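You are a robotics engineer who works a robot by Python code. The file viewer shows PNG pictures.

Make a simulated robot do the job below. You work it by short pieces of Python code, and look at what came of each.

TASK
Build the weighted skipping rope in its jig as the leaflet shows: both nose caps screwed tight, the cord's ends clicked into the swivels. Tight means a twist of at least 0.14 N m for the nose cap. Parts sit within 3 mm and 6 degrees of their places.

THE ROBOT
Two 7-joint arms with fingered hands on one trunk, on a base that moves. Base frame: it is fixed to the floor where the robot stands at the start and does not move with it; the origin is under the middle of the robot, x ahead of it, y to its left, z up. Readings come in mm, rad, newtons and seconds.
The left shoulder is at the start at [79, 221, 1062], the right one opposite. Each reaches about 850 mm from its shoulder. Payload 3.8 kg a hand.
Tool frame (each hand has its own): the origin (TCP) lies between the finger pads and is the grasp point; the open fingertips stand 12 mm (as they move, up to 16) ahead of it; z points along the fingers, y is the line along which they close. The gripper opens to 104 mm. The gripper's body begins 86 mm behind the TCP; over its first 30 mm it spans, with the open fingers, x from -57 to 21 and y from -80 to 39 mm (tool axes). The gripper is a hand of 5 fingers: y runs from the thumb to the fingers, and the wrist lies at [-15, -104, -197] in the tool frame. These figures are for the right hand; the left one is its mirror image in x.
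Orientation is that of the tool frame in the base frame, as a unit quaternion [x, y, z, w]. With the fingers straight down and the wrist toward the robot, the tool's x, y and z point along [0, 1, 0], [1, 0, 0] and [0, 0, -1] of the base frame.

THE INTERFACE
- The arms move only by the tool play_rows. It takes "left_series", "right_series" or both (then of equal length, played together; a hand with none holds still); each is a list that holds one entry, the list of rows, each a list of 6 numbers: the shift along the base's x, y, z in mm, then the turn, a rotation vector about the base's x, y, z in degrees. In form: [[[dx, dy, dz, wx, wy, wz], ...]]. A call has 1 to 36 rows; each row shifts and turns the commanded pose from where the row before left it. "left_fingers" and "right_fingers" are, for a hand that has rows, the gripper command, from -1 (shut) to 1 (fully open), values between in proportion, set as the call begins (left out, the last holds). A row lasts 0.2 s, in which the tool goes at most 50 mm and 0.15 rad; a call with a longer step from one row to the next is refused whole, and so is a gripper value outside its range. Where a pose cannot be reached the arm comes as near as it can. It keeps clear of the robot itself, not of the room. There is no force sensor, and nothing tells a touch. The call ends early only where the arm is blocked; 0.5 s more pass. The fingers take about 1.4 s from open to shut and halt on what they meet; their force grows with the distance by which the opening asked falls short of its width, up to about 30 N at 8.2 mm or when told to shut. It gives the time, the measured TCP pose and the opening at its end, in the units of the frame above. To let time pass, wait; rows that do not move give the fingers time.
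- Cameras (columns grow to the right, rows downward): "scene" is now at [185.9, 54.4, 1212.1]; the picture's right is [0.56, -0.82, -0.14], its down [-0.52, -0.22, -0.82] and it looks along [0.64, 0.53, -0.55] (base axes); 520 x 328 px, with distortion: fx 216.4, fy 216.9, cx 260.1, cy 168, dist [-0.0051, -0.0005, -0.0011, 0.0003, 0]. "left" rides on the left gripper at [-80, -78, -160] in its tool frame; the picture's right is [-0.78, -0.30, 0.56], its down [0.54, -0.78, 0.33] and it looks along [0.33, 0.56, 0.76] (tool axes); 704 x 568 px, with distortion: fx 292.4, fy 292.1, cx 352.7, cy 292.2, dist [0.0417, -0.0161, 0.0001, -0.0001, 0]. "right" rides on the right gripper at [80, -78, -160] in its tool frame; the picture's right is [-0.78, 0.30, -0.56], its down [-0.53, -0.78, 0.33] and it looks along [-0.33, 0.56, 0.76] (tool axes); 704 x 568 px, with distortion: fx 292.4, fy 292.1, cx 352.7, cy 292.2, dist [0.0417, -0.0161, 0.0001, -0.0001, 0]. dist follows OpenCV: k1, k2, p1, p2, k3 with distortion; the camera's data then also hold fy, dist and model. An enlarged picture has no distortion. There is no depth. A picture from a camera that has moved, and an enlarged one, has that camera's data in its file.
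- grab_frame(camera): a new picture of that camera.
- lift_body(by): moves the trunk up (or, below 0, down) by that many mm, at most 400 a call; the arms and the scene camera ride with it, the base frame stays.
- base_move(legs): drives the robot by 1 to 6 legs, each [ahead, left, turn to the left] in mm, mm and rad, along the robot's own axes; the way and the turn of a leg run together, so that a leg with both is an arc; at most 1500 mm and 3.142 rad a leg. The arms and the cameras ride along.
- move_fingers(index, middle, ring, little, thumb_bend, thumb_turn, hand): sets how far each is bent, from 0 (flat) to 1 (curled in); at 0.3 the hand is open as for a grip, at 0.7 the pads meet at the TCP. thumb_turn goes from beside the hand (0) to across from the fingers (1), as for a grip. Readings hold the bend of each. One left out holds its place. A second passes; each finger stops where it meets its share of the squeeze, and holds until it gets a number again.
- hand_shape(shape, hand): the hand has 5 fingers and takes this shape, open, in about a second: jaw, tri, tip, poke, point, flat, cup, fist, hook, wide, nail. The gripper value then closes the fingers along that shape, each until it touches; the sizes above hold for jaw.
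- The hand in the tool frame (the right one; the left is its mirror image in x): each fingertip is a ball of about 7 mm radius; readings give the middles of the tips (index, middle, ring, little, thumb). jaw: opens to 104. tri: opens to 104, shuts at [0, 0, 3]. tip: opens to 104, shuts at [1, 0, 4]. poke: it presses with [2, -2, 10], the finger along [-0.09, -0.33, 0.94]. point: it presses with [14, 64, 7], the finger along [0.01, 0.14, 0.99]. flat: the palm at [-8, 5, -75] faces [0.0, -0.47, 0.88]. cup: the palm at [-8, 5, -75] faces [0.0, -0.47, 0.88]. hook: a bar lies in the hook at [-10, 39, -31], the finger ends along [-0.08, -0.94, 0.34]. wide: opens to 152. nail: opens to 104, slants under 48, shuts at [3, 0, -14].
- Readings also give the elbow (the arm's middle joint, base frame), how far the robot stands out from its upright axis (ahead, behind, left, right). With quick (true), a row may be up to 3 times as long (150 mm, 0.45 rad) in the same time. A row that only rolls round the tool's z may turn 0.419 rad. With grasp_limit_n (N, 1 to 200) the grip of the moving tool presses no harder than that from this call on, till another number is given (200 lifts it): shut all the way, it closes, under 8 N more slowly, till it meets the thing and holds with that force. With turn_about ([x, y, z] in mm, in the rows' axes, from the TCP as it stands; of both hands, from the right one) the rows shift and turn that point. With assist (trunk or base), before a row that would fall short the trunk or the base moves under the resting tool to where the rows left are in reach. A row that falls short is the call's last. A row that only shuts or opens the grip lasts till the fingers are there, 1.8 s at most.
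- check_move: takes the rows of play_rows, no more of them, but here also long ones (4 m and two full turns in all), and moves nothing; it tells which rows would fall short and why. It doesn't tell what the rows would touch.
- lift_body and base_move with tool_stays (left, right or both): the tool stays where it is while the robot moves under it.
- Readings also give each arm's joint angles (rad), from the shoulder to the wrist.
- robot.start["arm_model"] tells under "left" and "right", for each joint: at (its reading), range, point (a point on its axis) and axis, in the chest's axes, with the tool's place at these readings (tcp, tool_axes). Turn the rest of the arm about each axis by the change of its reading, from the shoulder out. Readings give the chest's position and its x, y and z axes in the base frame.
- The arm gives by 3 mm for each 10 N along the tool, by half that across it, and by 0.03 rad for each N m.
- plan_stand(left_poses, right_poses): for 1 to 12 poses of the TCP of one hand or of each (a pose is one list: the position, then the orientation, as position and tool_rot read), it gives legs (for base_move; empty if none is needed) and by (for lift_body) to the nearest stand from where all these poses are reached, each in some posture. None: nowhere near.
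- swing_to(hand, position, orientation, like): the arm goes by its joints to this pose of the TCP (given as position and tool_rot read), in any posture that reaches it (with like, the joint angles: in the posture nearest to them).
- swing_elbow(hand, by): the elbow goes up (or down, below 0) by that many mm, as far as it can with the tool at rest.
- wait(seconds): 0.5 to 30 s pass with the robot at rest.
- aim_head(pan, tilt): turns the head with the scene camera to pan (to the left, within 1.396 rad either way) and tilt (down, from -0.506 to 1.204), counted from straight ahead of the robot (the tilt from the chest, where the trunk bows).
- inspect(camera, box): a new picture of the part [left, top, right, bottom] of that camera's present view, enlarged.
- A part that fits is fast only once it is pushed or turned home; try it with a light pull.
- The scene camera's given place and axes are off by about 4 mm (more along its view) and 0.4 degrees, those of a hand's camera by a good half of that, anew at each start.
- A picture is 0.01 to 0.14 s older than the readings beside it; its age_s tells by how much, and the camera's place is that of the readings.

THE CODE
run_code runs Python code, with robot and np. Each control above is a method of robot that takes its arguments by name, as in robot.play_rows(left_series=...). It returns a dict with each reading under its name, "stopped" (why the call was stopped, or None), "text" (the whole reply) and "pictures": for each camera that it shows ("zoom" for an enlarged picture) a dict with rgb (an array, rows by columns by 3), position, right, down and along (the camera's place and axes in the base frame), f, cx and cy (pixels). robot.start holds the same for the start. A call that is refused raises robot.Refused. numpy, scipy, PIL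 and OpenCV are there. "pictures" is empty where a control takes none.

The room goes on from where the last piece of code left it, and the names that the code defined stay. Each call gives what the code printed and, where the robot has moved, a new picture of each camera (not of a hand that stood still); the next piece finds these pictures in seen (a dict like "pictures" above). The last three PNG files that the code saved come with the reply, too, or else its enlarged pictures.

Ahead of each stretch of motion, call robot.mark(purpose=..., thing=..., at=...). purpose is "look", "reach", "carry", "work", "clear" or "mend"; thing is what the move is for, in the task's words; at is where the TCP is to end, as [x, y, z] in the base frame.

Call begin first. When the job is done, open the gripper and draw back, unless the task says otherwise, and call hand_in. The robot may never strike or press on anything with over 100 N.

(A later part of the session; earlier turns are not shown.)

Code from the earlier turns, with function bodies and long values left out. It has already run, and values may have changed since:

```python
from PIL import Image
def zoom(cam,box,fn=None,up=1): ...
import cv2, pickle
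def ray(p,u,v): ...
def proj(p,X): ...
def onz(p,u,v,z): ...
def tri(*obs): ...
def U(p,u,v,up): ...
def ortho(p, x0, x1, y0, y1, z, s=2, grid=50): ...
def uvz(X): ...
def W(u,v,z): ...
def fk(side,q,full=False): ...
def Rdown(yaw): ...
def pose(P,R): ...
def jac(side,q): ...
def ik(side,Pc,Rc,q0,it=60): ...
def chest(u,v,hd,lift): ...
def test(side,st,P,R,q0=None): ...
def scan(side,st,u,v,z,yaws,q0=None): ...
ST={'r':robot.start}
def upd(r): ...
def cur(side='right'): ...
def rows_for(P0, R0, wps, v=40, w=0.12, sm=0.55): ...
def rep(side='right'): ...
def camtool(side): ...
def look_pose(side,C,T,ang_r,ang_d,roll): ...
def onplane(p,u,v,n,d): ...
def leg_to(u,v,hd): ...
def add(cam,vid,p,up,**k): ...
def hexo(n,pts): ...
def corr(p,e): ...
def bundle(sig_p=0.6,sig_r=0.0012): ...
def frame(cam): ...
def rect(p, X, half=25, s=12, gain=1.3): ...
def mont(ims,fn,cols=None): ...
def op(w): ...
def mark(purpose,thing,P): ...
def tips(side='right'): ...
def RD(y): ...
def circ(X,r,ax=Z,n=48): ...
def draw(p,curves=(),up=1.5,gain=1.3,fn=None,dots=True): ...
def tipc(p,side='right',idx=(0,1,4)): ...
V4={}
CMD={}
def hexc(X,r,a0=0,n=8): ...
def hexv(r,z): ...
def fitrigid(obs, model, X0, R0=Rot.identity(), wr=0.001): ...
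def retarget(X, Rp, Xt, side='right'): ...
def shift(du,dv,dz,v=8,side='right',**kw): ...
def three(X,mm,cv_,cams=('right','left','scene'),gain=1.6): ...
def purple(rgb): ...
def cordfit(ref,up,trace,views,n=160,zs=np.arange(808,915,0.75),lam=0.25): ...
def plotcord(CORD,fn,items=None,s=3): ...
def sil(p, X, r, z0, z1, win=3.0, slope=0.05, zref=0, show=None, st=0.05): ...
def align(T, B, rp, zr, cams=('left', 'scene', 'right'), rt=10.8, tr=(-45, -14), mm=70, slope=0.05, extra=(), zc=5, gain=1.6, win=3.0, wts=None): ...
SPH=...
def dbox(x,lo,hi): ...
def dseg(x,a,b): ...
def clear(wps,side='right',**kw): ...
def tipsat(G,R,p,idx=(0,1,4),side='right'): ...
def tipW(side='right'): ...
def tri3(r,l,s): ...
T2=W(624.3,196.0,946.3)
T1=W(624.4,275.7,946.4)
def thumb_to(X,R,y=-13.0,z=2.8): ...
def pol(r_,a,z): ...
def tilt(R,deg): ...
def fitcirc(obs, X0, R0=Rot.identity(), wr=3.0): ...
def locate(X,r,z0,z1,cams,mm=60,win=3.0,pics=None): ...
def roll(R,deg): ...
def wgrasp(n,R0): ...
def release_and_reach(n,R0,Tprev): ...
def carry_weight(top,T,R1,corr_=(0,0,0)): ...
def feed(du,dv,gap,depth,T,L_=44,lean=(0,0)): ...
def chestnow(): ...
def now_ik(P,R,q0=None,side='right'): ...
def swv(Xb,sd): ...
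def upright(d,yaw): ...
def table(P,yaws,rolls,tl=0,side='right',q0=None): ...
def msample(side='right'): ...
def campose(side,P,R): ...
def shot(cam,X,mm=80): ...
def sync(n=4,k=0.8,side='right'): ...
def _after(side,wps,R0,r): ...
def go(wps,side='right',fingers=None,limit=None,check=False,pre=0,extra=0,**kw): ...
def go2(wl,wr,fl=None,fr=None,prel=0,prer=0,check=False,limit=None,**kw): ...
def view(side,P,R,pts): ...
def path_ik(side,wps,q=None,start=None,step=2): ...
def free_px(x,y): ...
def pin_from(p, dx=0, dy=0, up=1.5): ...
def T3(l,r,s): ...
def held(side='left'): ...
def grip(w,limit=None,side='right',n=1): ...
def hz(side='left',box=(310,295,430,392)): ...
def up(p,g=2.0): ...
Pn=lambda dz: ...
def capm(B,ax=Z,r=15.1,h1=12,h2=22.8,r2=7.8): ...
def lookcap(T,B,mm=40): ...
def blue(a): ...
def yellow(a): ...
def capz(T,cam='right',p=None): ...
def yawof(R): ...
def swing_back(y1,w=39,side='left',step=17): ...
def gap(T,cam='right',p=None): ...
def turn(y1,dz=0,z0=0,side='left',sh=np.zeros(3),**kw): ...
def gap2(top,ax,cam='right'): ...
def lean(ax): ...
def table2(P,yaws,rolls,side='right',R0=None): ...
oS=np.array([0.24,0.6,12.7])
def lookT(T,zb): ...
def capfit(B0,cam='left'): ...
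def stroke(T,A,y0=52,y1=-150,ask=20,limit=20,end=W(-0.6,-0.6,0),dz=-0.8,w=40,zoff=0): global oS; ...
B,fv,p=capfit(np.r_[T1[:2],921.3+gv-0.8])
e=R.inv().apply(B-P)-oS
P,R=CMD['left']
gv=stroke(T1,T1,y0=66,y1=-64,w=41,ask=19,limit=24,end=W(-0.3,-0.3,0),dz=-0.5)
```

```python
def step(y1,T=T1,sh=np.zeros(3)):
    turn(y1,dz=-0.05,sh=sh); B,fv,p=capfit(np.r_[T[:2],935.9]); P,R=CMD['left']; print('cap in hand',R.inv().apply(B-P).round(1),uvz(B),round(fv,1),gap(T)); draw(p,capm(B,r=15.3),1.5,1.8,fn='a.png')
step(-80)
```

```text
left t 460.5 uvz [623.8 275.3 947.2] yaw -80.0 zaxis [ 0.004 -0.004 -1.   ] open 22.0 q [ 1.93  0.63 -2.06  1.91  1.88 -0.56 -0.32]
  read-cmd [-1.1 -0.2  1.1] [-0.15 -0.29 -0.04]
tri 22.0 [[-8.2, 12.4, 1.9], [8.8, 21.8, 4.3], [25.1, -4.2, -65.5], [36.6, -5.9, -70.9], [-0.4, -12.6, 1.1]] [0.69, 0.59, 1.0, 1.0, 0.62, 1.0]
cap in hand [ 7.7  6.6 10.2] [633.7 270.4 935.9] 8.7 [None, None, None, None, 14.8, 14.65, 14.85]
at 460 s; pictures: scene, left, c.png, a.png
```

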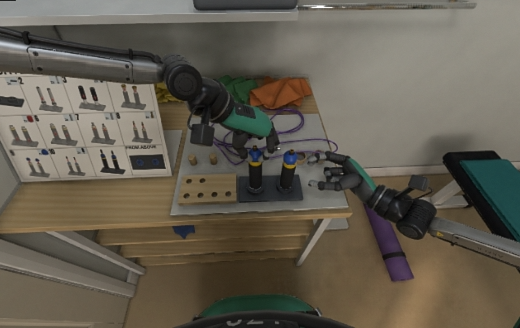

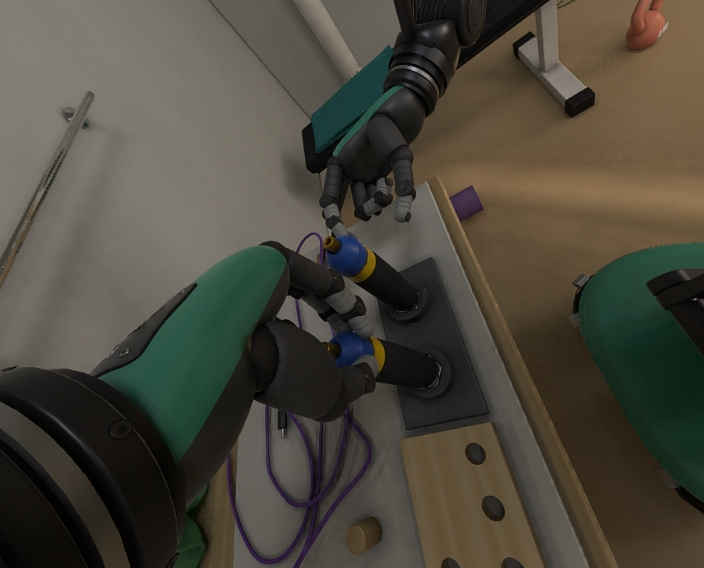

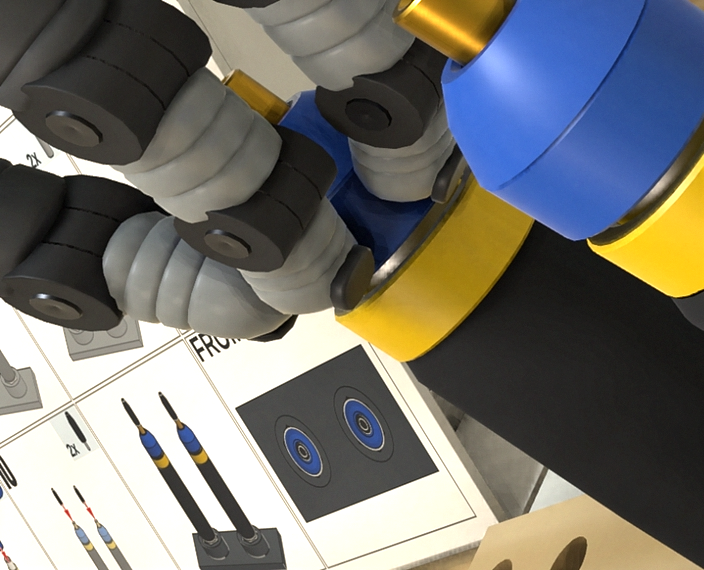

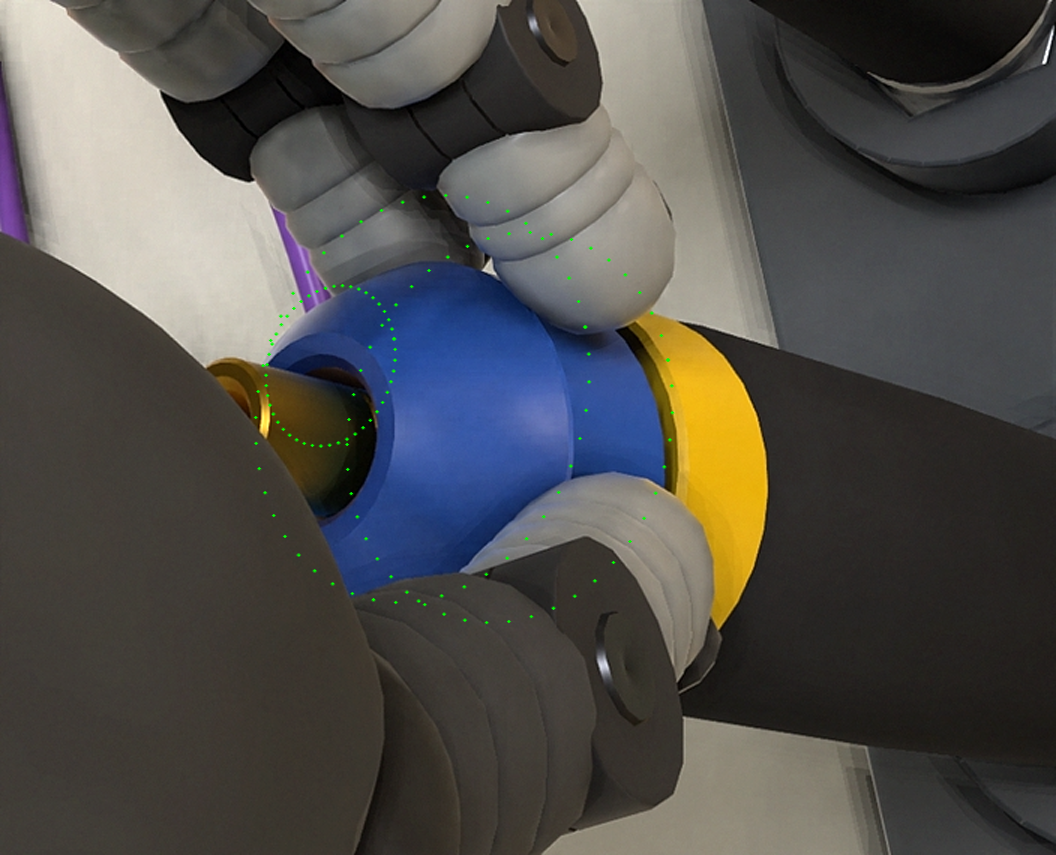

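```python
mark('clear','blue nose cap on the left tube',CMD['left'][0])
grip(42,side='left',n=4)
B,fv,p=capfit(np.r_[T1[:2],935.9]); print(uvz(B),fv,gap(T1),gap(T2)); 
for c,fn in zip(('left','right','scene'),'abc'):
    p=shot(c,(T1+T2)/2+[0,0,-10] if c!='left' else T1+[0,0,-30],75 if c!='right' else 60); V4[c]=p; draw(p,[circ(np.r_[T[:2],z],r_) for T in (T1,T2) for z,r_ in ((966.5,4.4),(921.3,15.1))],1.5 if c!='scene' else 2,1.8,fn=fn+'.png')
```

```text
left t 462.6 uvz [623.4 275.9 948.5] yaw -80.2 zaxis [-0.    -0.004 -1.   ] open 40.8 q [ 1.92  0.63 -2.05  1.91  1.89 -0.57 -0.33]
tri 40.8 [[-8.9, 27.0, 3.8], [8.7, 27.5, 4.5], [24.4, -7.0, -55.6], [37.2, -7.5, -62.4], [0.3, -29.1, 3.3]] [0.54, 0.54, 0.95, 0.96, 0.55, 1.0]
[623.8 275.7 935.9] 5.654045687416663 [14.75, 14.8, 14.75, 14.7, None, None, None] [14.45, 14.55, 14.55, 14.6, 14.7, 14.8, 14.95]
at 463 s; pictures: scene, left, a.png, b.png, c.png
```

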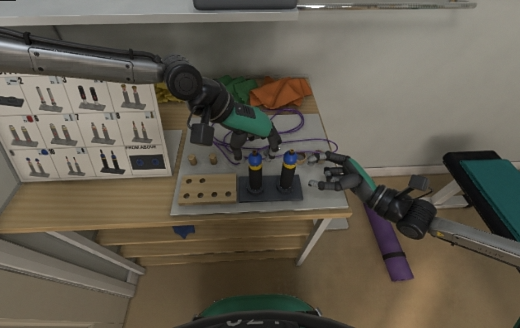

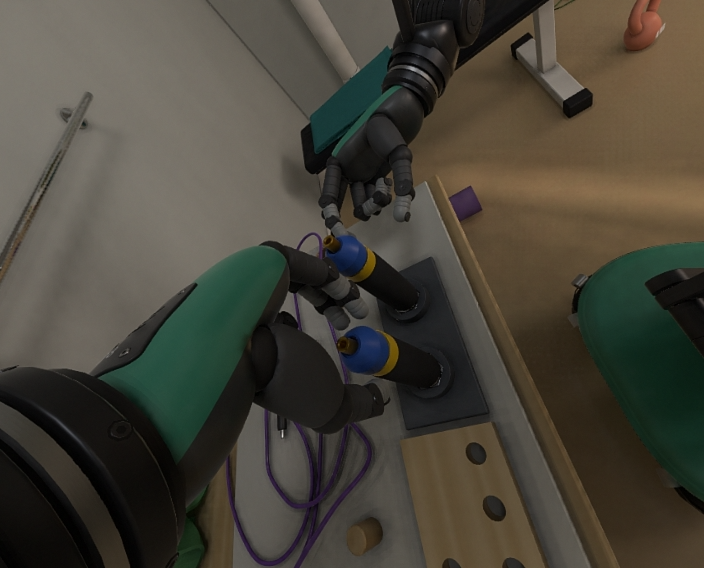

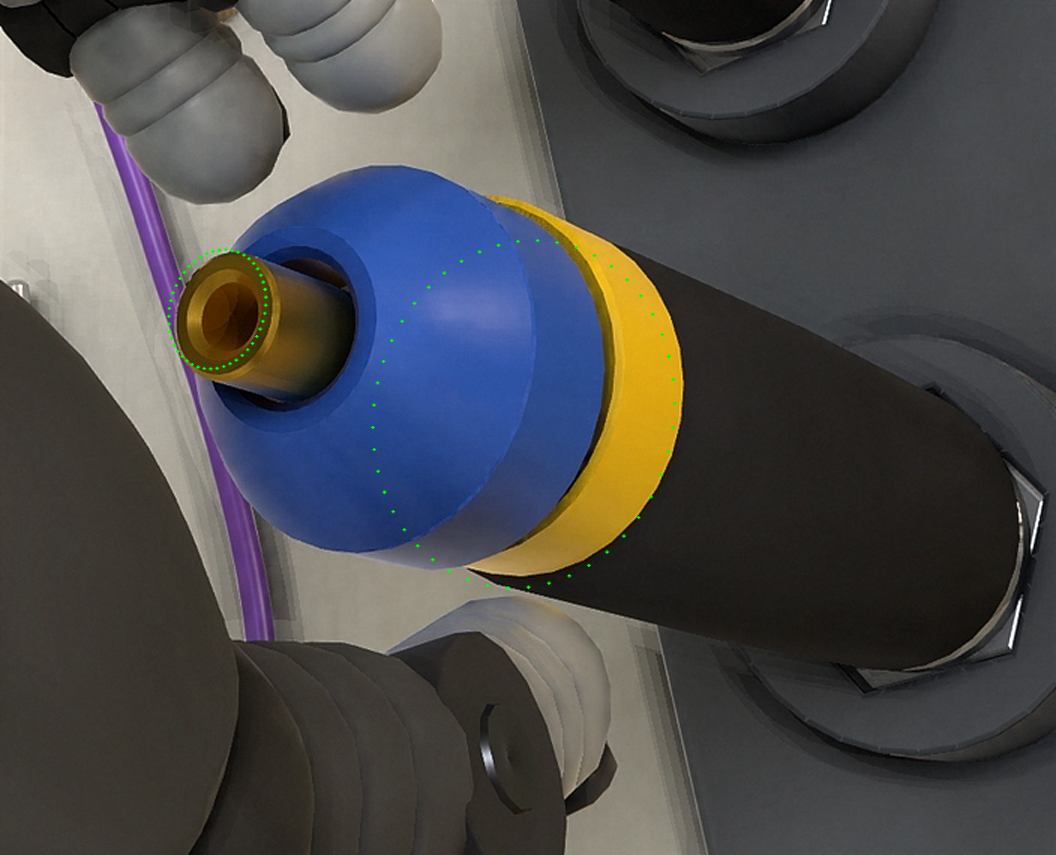

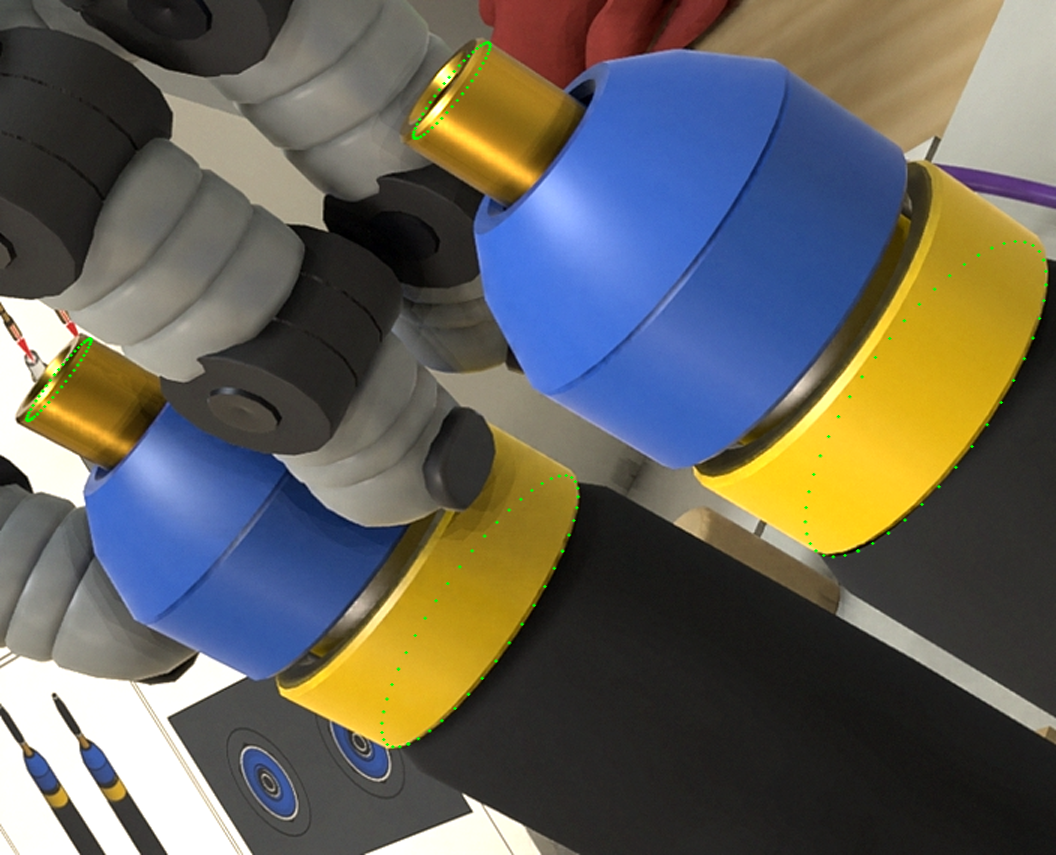

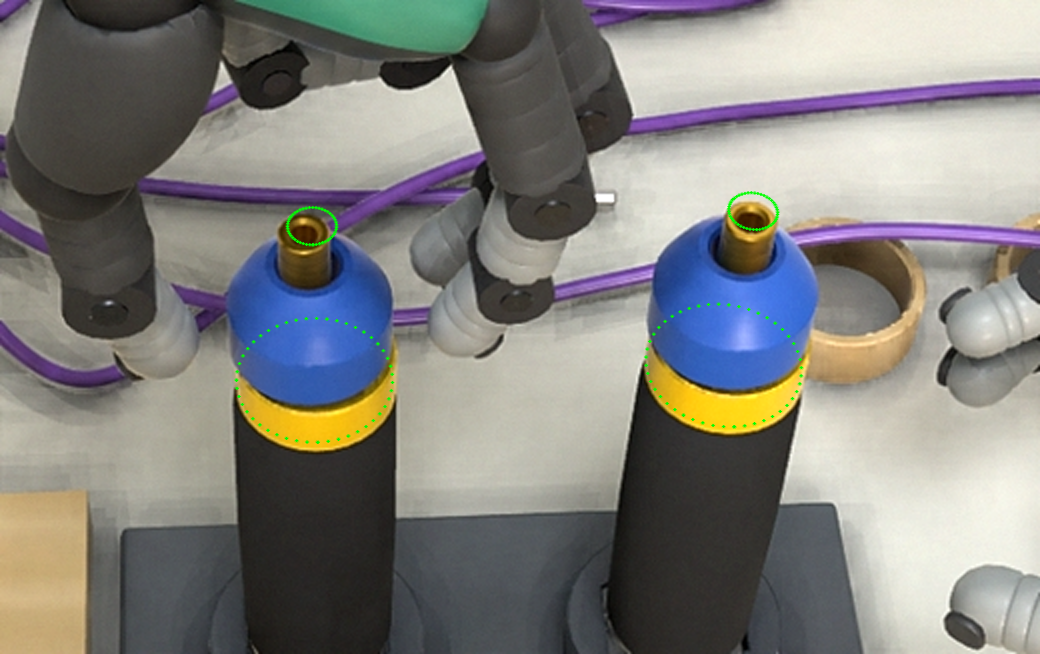

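```python
p=shot('scene',W(790,250,815),230); V4['scene']=p; draw(p,[],2,1.4,fn='a.png')
p=shot('scene',W(760,225,815),45); draw(p,[],2,1.6,fn='b.png')
p=shot('left',W(820,300,815),130); V4['left']=p; draw(p,[],1.5,1.8,fn='c.png')
```

```text
at 463 s; pictures: a.png, b.png, c.png
```

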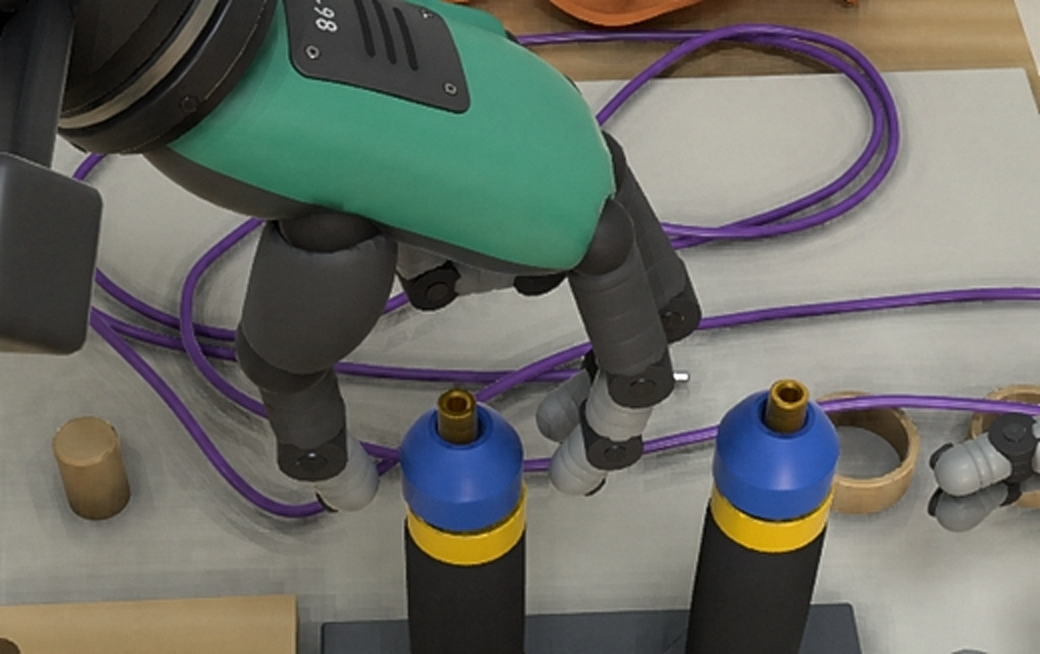

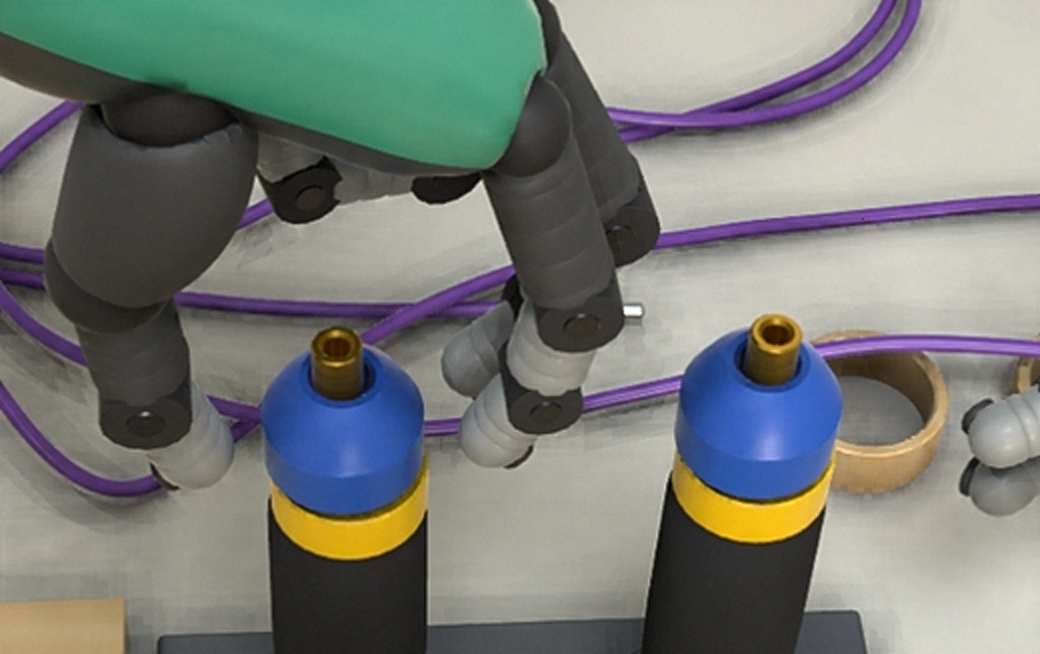

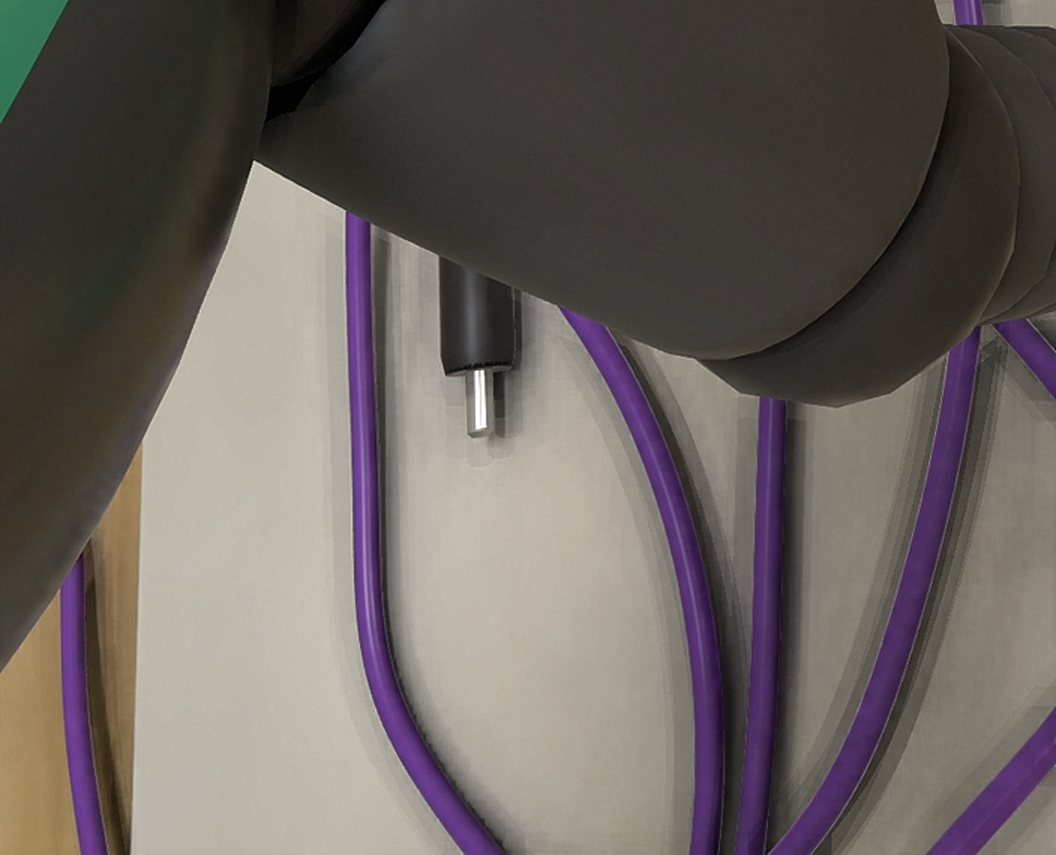

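```python
P,R=CMD['left']; H1=W(805,322,915)
wl=[(P+[0,0,38],None,20),(P+W(40,10,50),RD(-60)),(W(760,315,960),RD(-12)),(H1,RD(0),30)]
clear(wl,side='left'); go(wl,side='left',check=True)
mark('reach','left cord plug',H1); go(wl,side='left',fingers=op(40))
p=shot('scene',W(790,250,815),230); V4['scene']=p; draw(p,[],2,1.4,fn='a.png')
p=shot('left',W(810,220,815),260); draw(p,[],1.5,1.8,fn='b.png')
p=shot('left',W(820,295,815),70); V4['left']=p; draw(p,[],1.5,1.8,fn='c.png')
```

```text
clearance {'shelf': 85, 'tray': 110, 'leaflet': 134, 'handles': 4, 'other': 108, 'mat': 130}
16 rows: every row is in reach
left t 466.1 uvz [804.2 320.5 916.1] yaw -0.2 zaxis [ 0.005 -0.003 -1.   ] open 39.7 q [ 1.9   0.31 -2.18  1.47  1.15 -0.85  1.45]
  read-cmd [-0.8 -1.5  1.1] [-0.12 -0.34 -0.18]
at 466 s; pictures: scene, left, a.png, b.png, c.png
```

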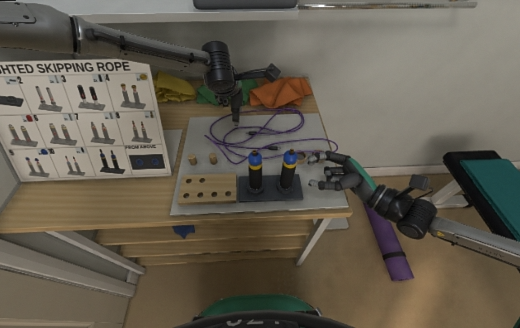

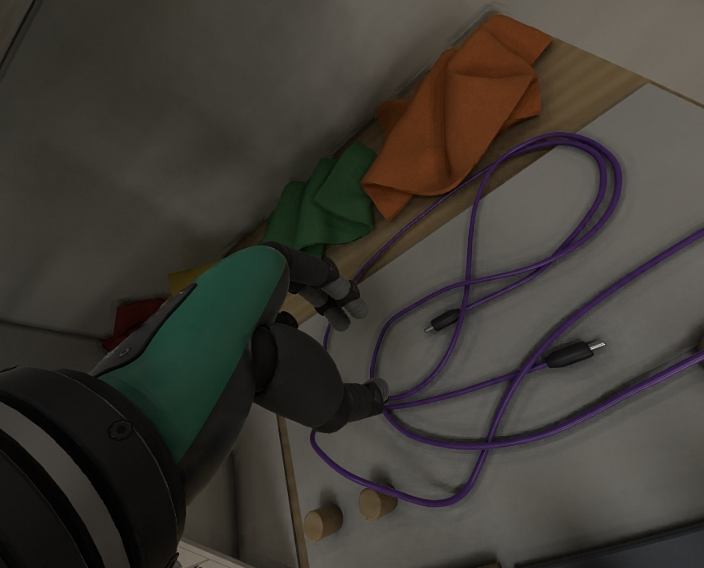

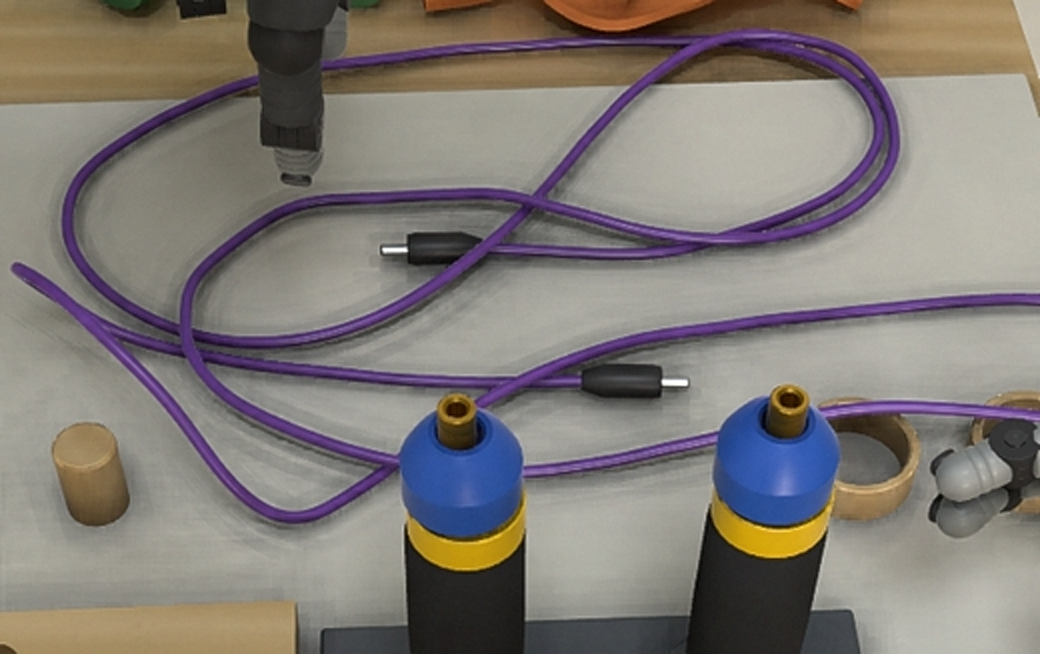

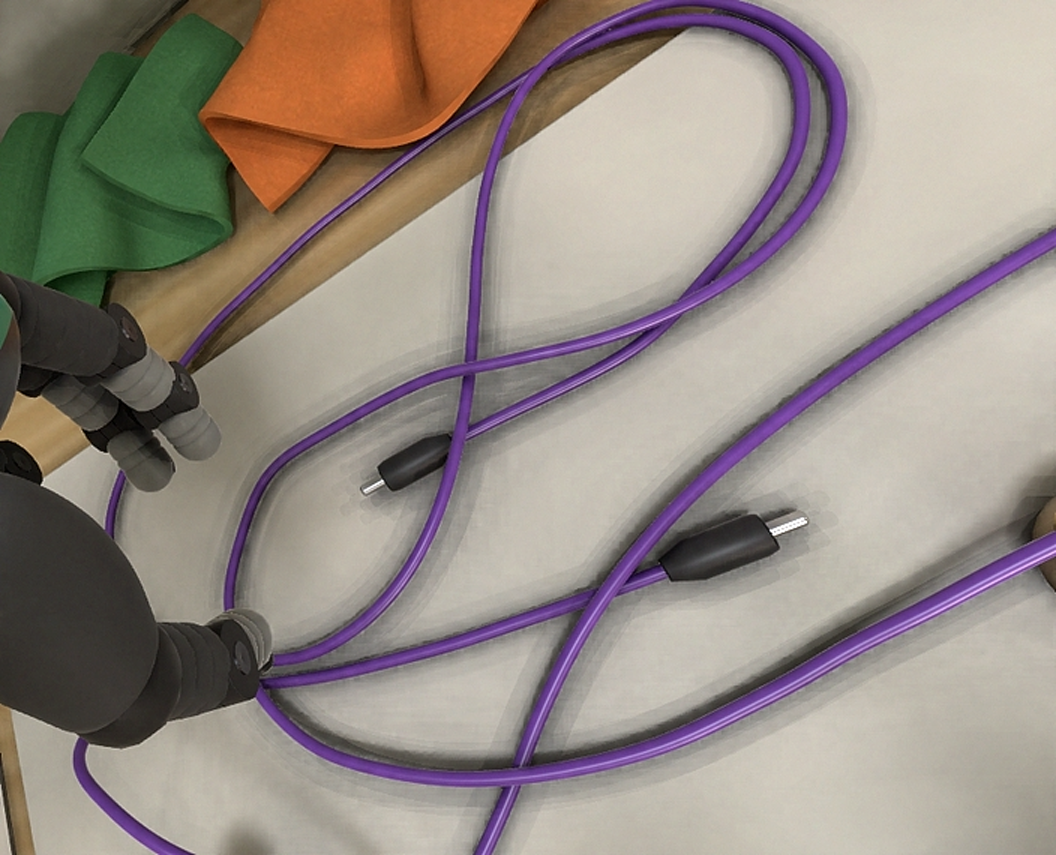

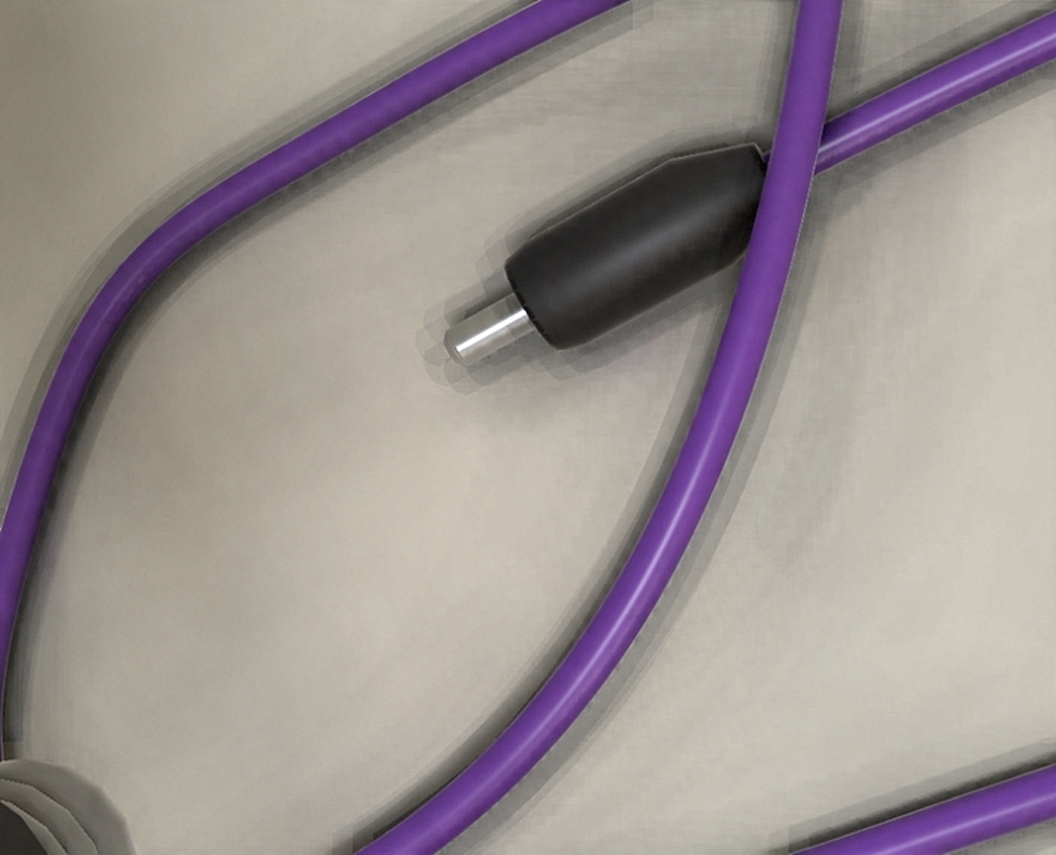

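```python
PV={}
ims=[]
for nm,X in (('E1',W(820,303,815)),('E2',W(760,222,815))):
    for c in ('left','scene'):
        p=shot(c,X,34); PV[nm,c]=p; print(nm,c,p['rgb'].shape,p['f'])
mont([draw(PV['E1','left'],[],1.0,2.0),draw(PV['E2','left'],[],1.0,2.0)],'a.png')
draw(PV['E1','scene'],[],2,1.8,fn='b.png'); draw(PV['E2','scene'],[],2,1.8,fn='c.png'); print()
```

```text
E1 left (570, 704, 3) 1758.5
E1 scene (327, 520, 3) 1267.3
E2 left (570, 704, 3) 1754.9
E2 scene (327, 520, 3) 1278.0
at 466 s; pictures: a.png, b.png, c.png
```

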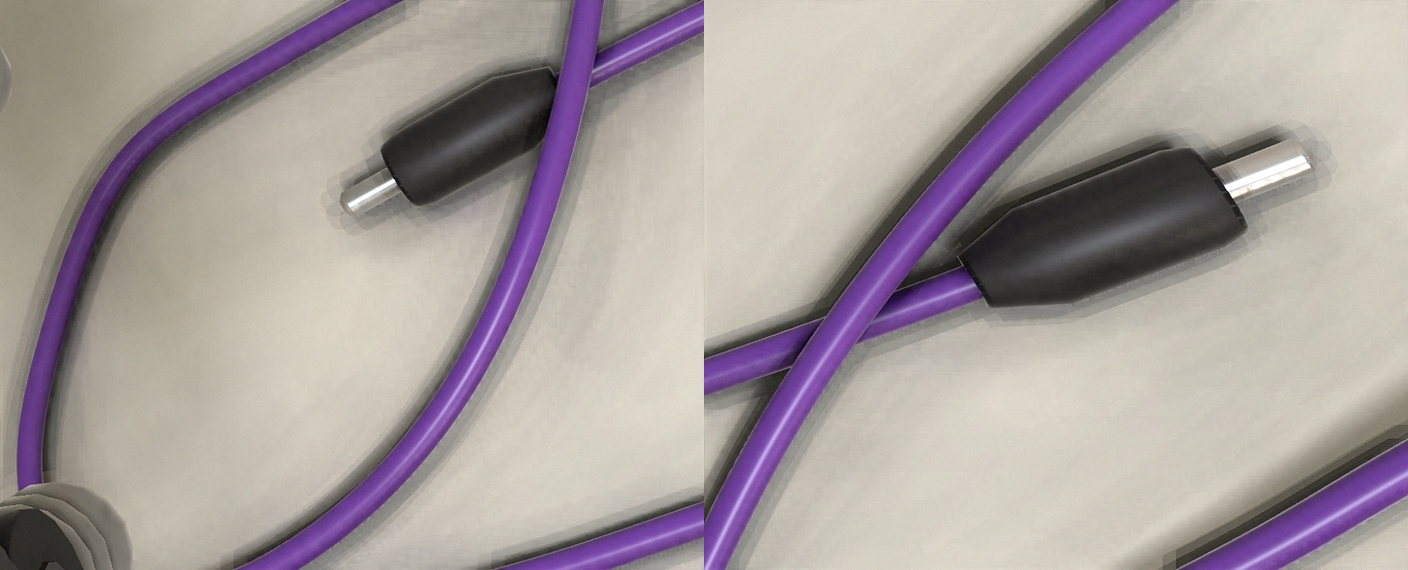

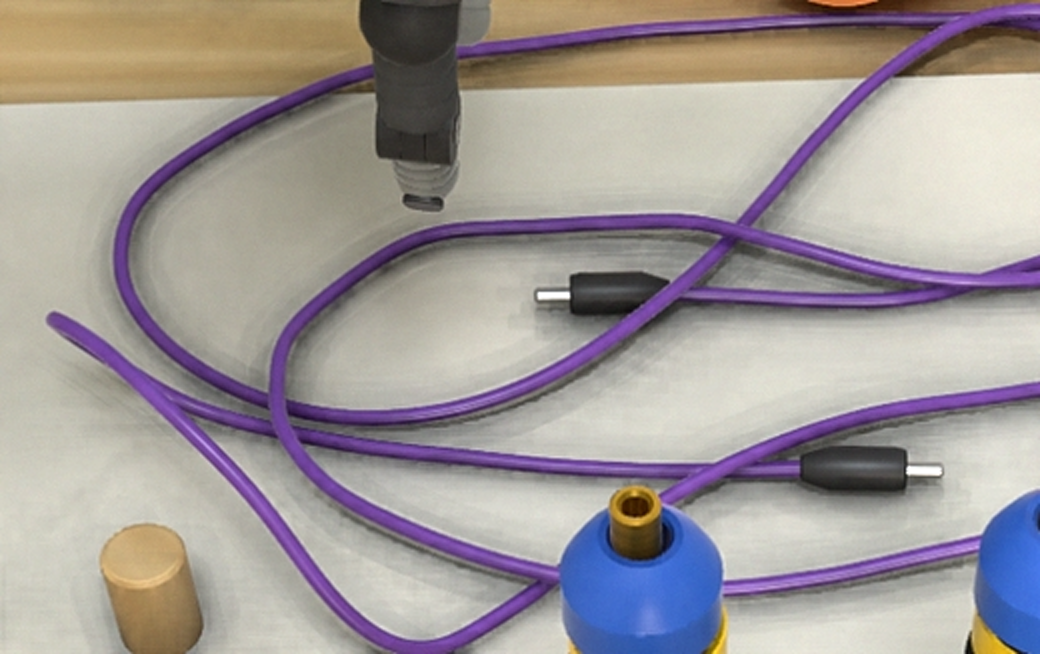

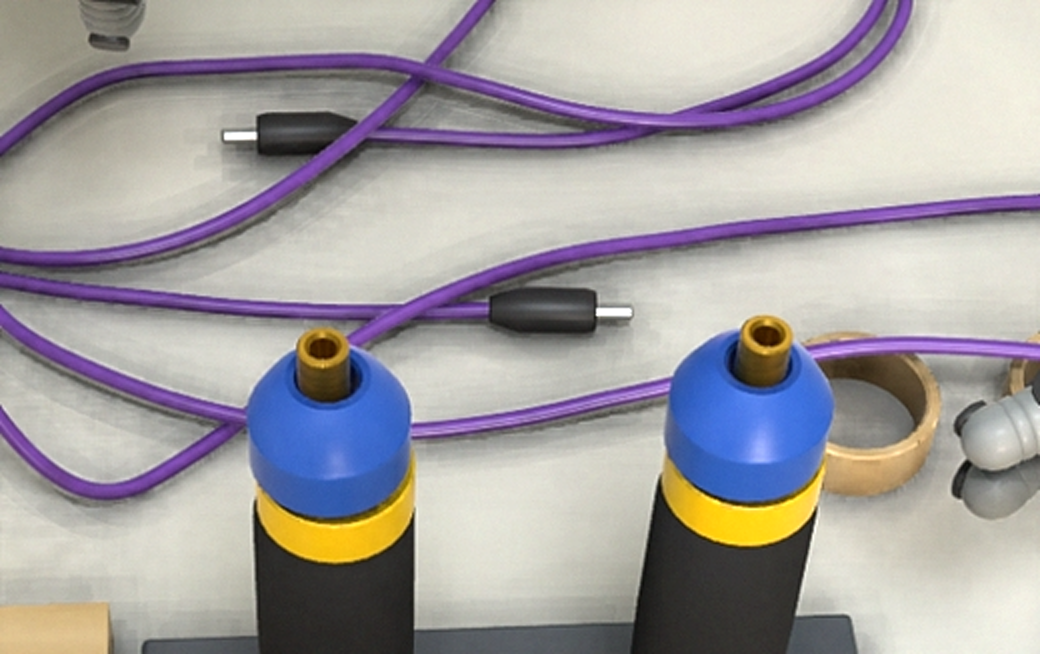

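```python
def TT(nm,l,s): 
    X,e=tri(U(PV[nm,'left'],*l,1.0),U(PV[nm,'scene'],*s,2)); print(nm,uvz(X),e); return X
e1=[TT('E1',(347,204),(535,295)),TT('E1',(398,181),(571,295))]
e2=[TT('E2',(1307-704,154),(633,313)),TT('E2',(1224-704,185),(597,312)),TT('E2',(975-704,282),(491,311))]
print(np.linalg.norm(e2[0]-e2[1]),np.linalg.norm(e2[2]-e2[1]))
# profile of E2 in the left camera
p=PV['E2','left']; dax=(e2[2]-e2[0]); dax/=np.linalg.norm(dax); d=e2[1]-p['position']; e=np.cross(dax,d); e/=np.linalg.norm(e)
ss=np.arange(-12,32,0.1); tt=np.arange(-10,10,0.1); pts=e2[1]+ss[None,:,None]*dax+tt[:,None,None]*e
uv=proj(p,pts.reshape(-1,3)).astype(np.float32).reshape(len(tt),len(ss),2); im=cv2.remap(p['rgb'],uv[...,0],uv[...,1],cv2.INTER_CUBIC)
im=cv2.resize(np.clip(im*2.0,0,255).astype(np.uint8),None,fx=2.4,fy=2.4)
for s in range(-10,32,5): cv2.line(im,(int((s+12)*24),0),(int((s+12)*24),20),(0,255,0),1); cv2.putText(im,str(s),(int((s+12)*24)+2,35),0,0.5,(0,255,0))
for t in range(-8,9,2): cv2.line(im,(0,int((t+10)*24)),(20,int((t+10)*24)),(0,255,0),1)
Image.fromarray(im).save('a.png')
sA=cordfit(PV['E1','scene'],2,[(330,417),(420,413),(500,395),(560,367),(620,328),(680,284),(735,235),(790,170),(850,100)],[PV['E1','left']],n=40)
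sB=cordfit(PV['E1','scene'],2,[(282,350),(320,302),(380,258),(440,233),(520,226),(600,223),(680,220),(735,233),(800,252),(880,270)],[PV['E1','left']],n=40)
sC=cordfit(PV['E2','scene'],2,[(365,333),(420,305),(480,280),(540,260),(600,247),(680,235),(760,225)],[PV['E2','left']],n=30)
for s in (sA,sB,sC): print(np.array([uvz(x) for x in s[::3]]).round(0).tolist())
```

```text
E1 [833.3 299.7 814.6] [0.4, 0.4]
E1 [831.7 290.1 816. ] [0.9, 0.9]
E2 [763.8 193.2 813. ] [0.8, 0.8]
E2 [764.5 202.4 813.3] [0.5, 0.5]
E2 [766.1 230.6 813.4] [0.9, 0.9]
9.211948762341185 28.21152246866518
[[791.0, 355.0, 813.0], [790.0, 342.0, 813.0], [791.0, 329.0, 814.0], [793.0, 316.0, 815.0], [798.0, 303.0, 816.0], [805.0, 292.0, 816.0], [812.0, 280.0, 818.0], [823.0, 269.0, 818.0], [836.0, 257.0, 816.0], [849.0, 246.0, 815.0], [864.0, 236.0, 815.0], [879.0, 226.0, 815.0], [895.0, 215.0, 815.0], [911.0, 204.0, 815.0]]
[[821.0, 370.0, 808.0], [837.0, 362.0, 808.0], [849.0, 352.0, 808.0], [859.0, 340.0, 808.0], [864.0, 327.0, 810.0], [864.0, 313.0, 812.0], [863.0, 298.0, 812.0], [862.0, 284.0, 813.0], [864.0, 270.0, 813.0], [862.0, 255.0, 813.0], [857.0, 242.0, 813.0], [850.0, 229.0, 813.0], [845.0, 215.0, 813.0], [840.0, 202.0, 813.0]]
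[[758.0, 263.0, 816.0], [764.0, 253.0, 816.0], [769.0, 243.0, 817.0], [775.0, 232.0, 816.0], [779.0, 221.0, 816.0], [783.0, 209.0, 816.0], [786.0, 198.0, 815.0], [788.0, 186.0, 815.0], [790.0, 174.0, 815.0], [791.0, 163.0, 815.0]]
at 466 s; pictures: a.png
```

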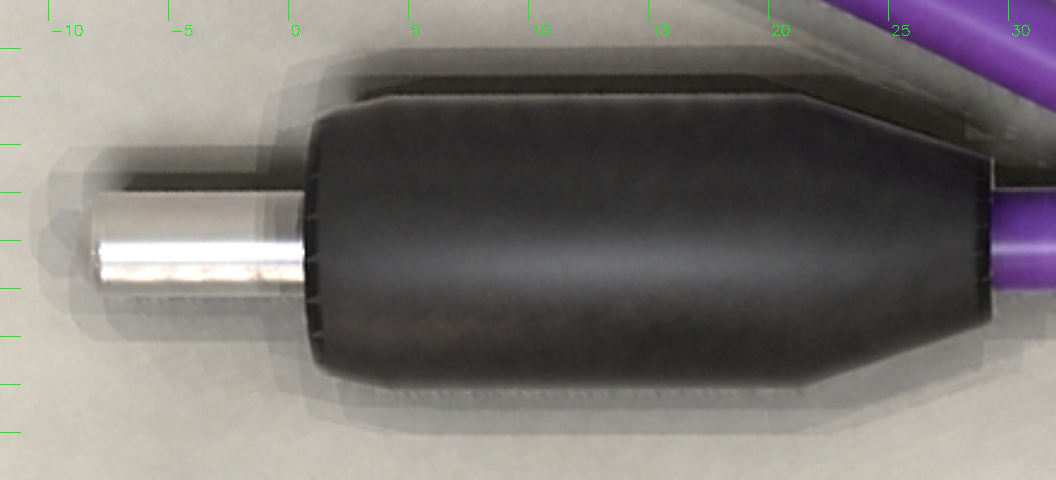

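```python
P,R=CMD['left']; 
for c,fn,upp in (('right','a.png',1.5),('scene','b.png',2)):
    p=shot(c,P+R.apply([15,-70,-150]),260 if c=='right' else 230); cv=[]
    for cc,r_ in SPH[2:5]:
        X=P+R.apply(np.array(cc)*[-1,1,1]); cv.append(circ(X,r_,X-p['position'],60)); cv.append((X[None],1))
    # where the right handle's top would stand relative to the hand at the grasp (mirrored)
    Xt=P+W(624.3-765.4,217.4-196,966.8-820); cv+=[(circ(Xt,4.4),3),(circ(Xt-[0,0,8.3],7.8),3),(circ(Xt-[0,0,19],15.3),3),(circ(Xt-[0,0,31],15.3),3)]
    draw(p,cv,upp,2.2,fn=fn)
r=ST['r']; q,mm,m,ps=path_ik('left',[(P+[0,0,1],None)]); print(ps)
```

```text
[array([ 236.9,  440.6, 1205.4]), array([ 237.5,  509.7, 1205.4]), array([ 317.6,  544.9, 1201. ]), array([ 515.9,  600.2, 1184.3]), array([ 592.4,  526.1, 1161.1]), array([ 700.5,  337. , 1113.2]), array([ 733.7,  337. , 1069.4])]
at 466 s; pictures: a.png, b.png
```

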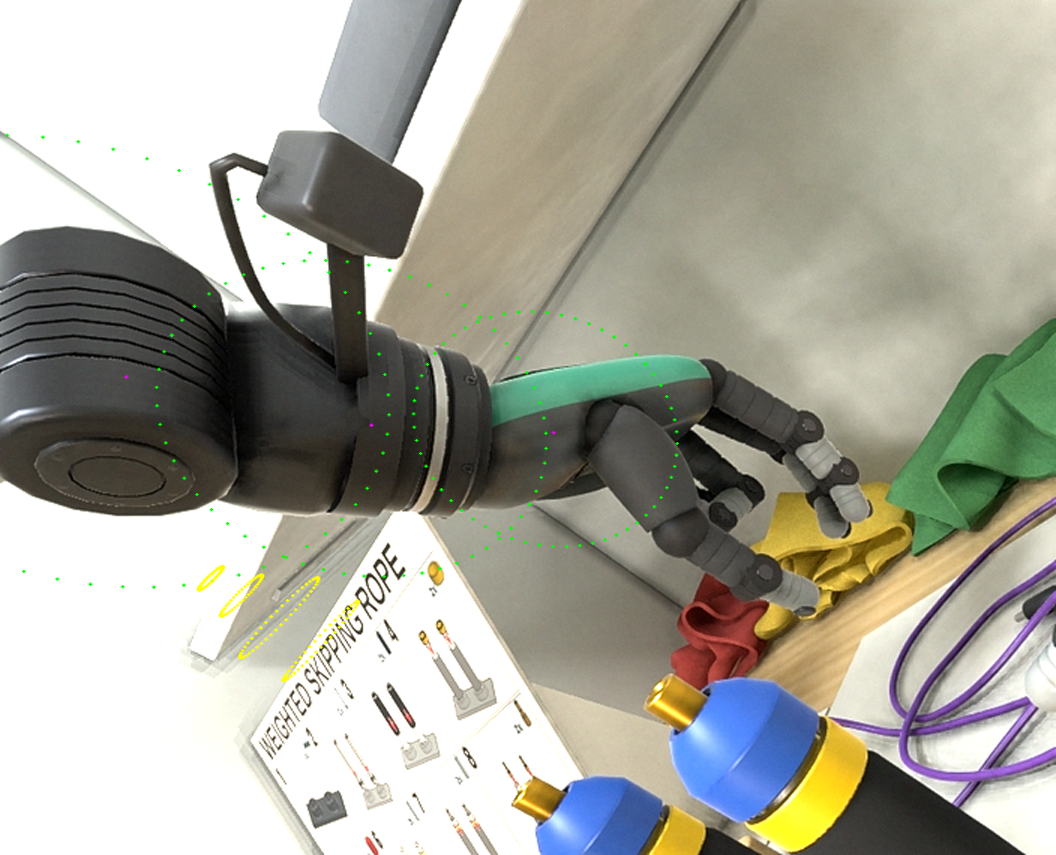

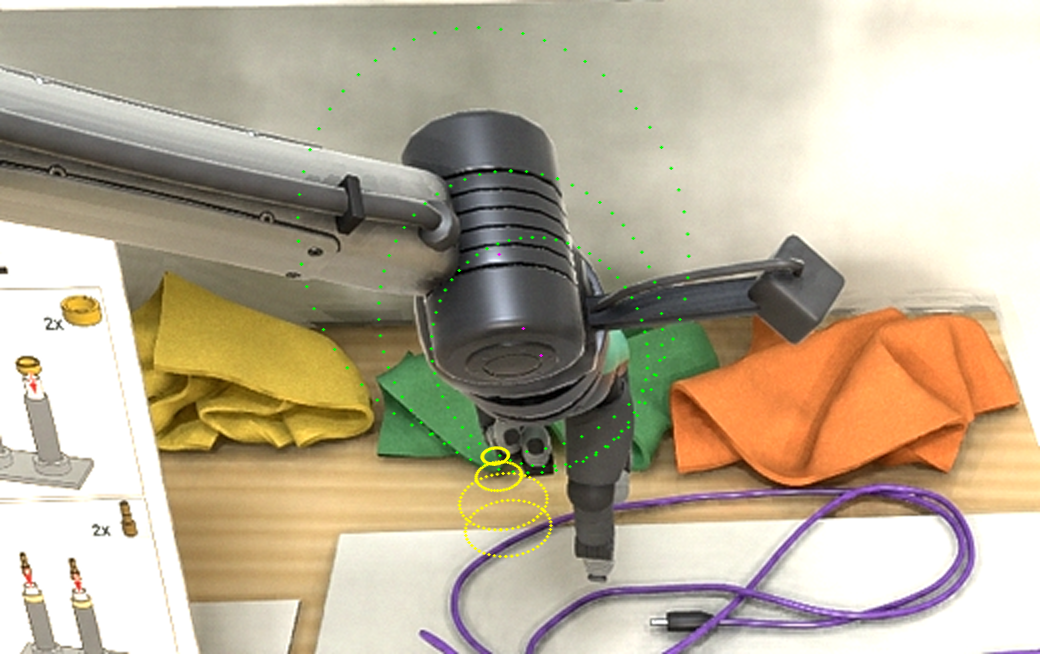

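```python
def onz(o_,z): o,d=ray(*o_); return o+d*((z-o[2])/d[2])
for nm,c,pts,u_ in (('E1','scene',[(535,295),(571,295),(700,295)],2),('E1','left',[(347,204),(398,181),(610,60)],1.0)):
    print(c,[uvz(onz(U(PV[nm,c],*q,u_),814.6)) for q in pts])
def plugm(S,d):   # S: shoulder, d: unit vector from the shoulder to the rear
    return [circ(S+d*s,r_,d,24) for s,r_ in ((-9,2),(0,5),(3,6),(20.3,6),(28.2,3.3))]
RE1=tilt(RD(-2),2); LD=W(832.0,309,829)
mark('reach','left cord plug',W(831,275,820))
go([(LD+[0,0,30],RE1,30),(LD,None,12)],side='left',fingers=op(20)); tips('left')
S1_=W(831.6,290.2,814.6); d1=-RE1.apply([1,0,0])
for c,fn in zip(('left','right','scene'),'abc'):
    p=shot(c,W(830,295,818),50); V4[c]=p; draw(p,plugm(S1_,d1)+tipc(p,'left'),1.5 if c!='scene' else 2,2.0,fn=fn+'.png')
```

```text
scene [array([833. , 299.4, 814.6]), array([832.6, 289.3, 814.6]), array([831. , 253.3, 814.6])]
left [array([833.5, 300.2, 814.6]), array([832.6, 291.3, 814.6]), array([832.5, 255. , 814.6])]
left t 467.6 uvz [831.5 308.8 830.6] yaw -2.0 zaxis [ 0.039  0.002 -0.999] open 18.1 q [ 1.62  0.22 -2.11  1.2   0.95 -0.77  1.43]
  read-cmd [-0.5 -0.2  1.6] [ 0.23 -0.18 -0.04]
tri 18.1 [[-8.8, 16.4, 3.8], [8.8, 17.2, 3.4], [24.4, -7.0, -55.6], [35.6, -7.7, -62.1], [1.1, -18.4, 3.5]] [0.62, 0.62, 0.95, 0.96, 0.63, 1.0]
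at 468 s; pictures: scene, left, a.png, b.png, c.png
```

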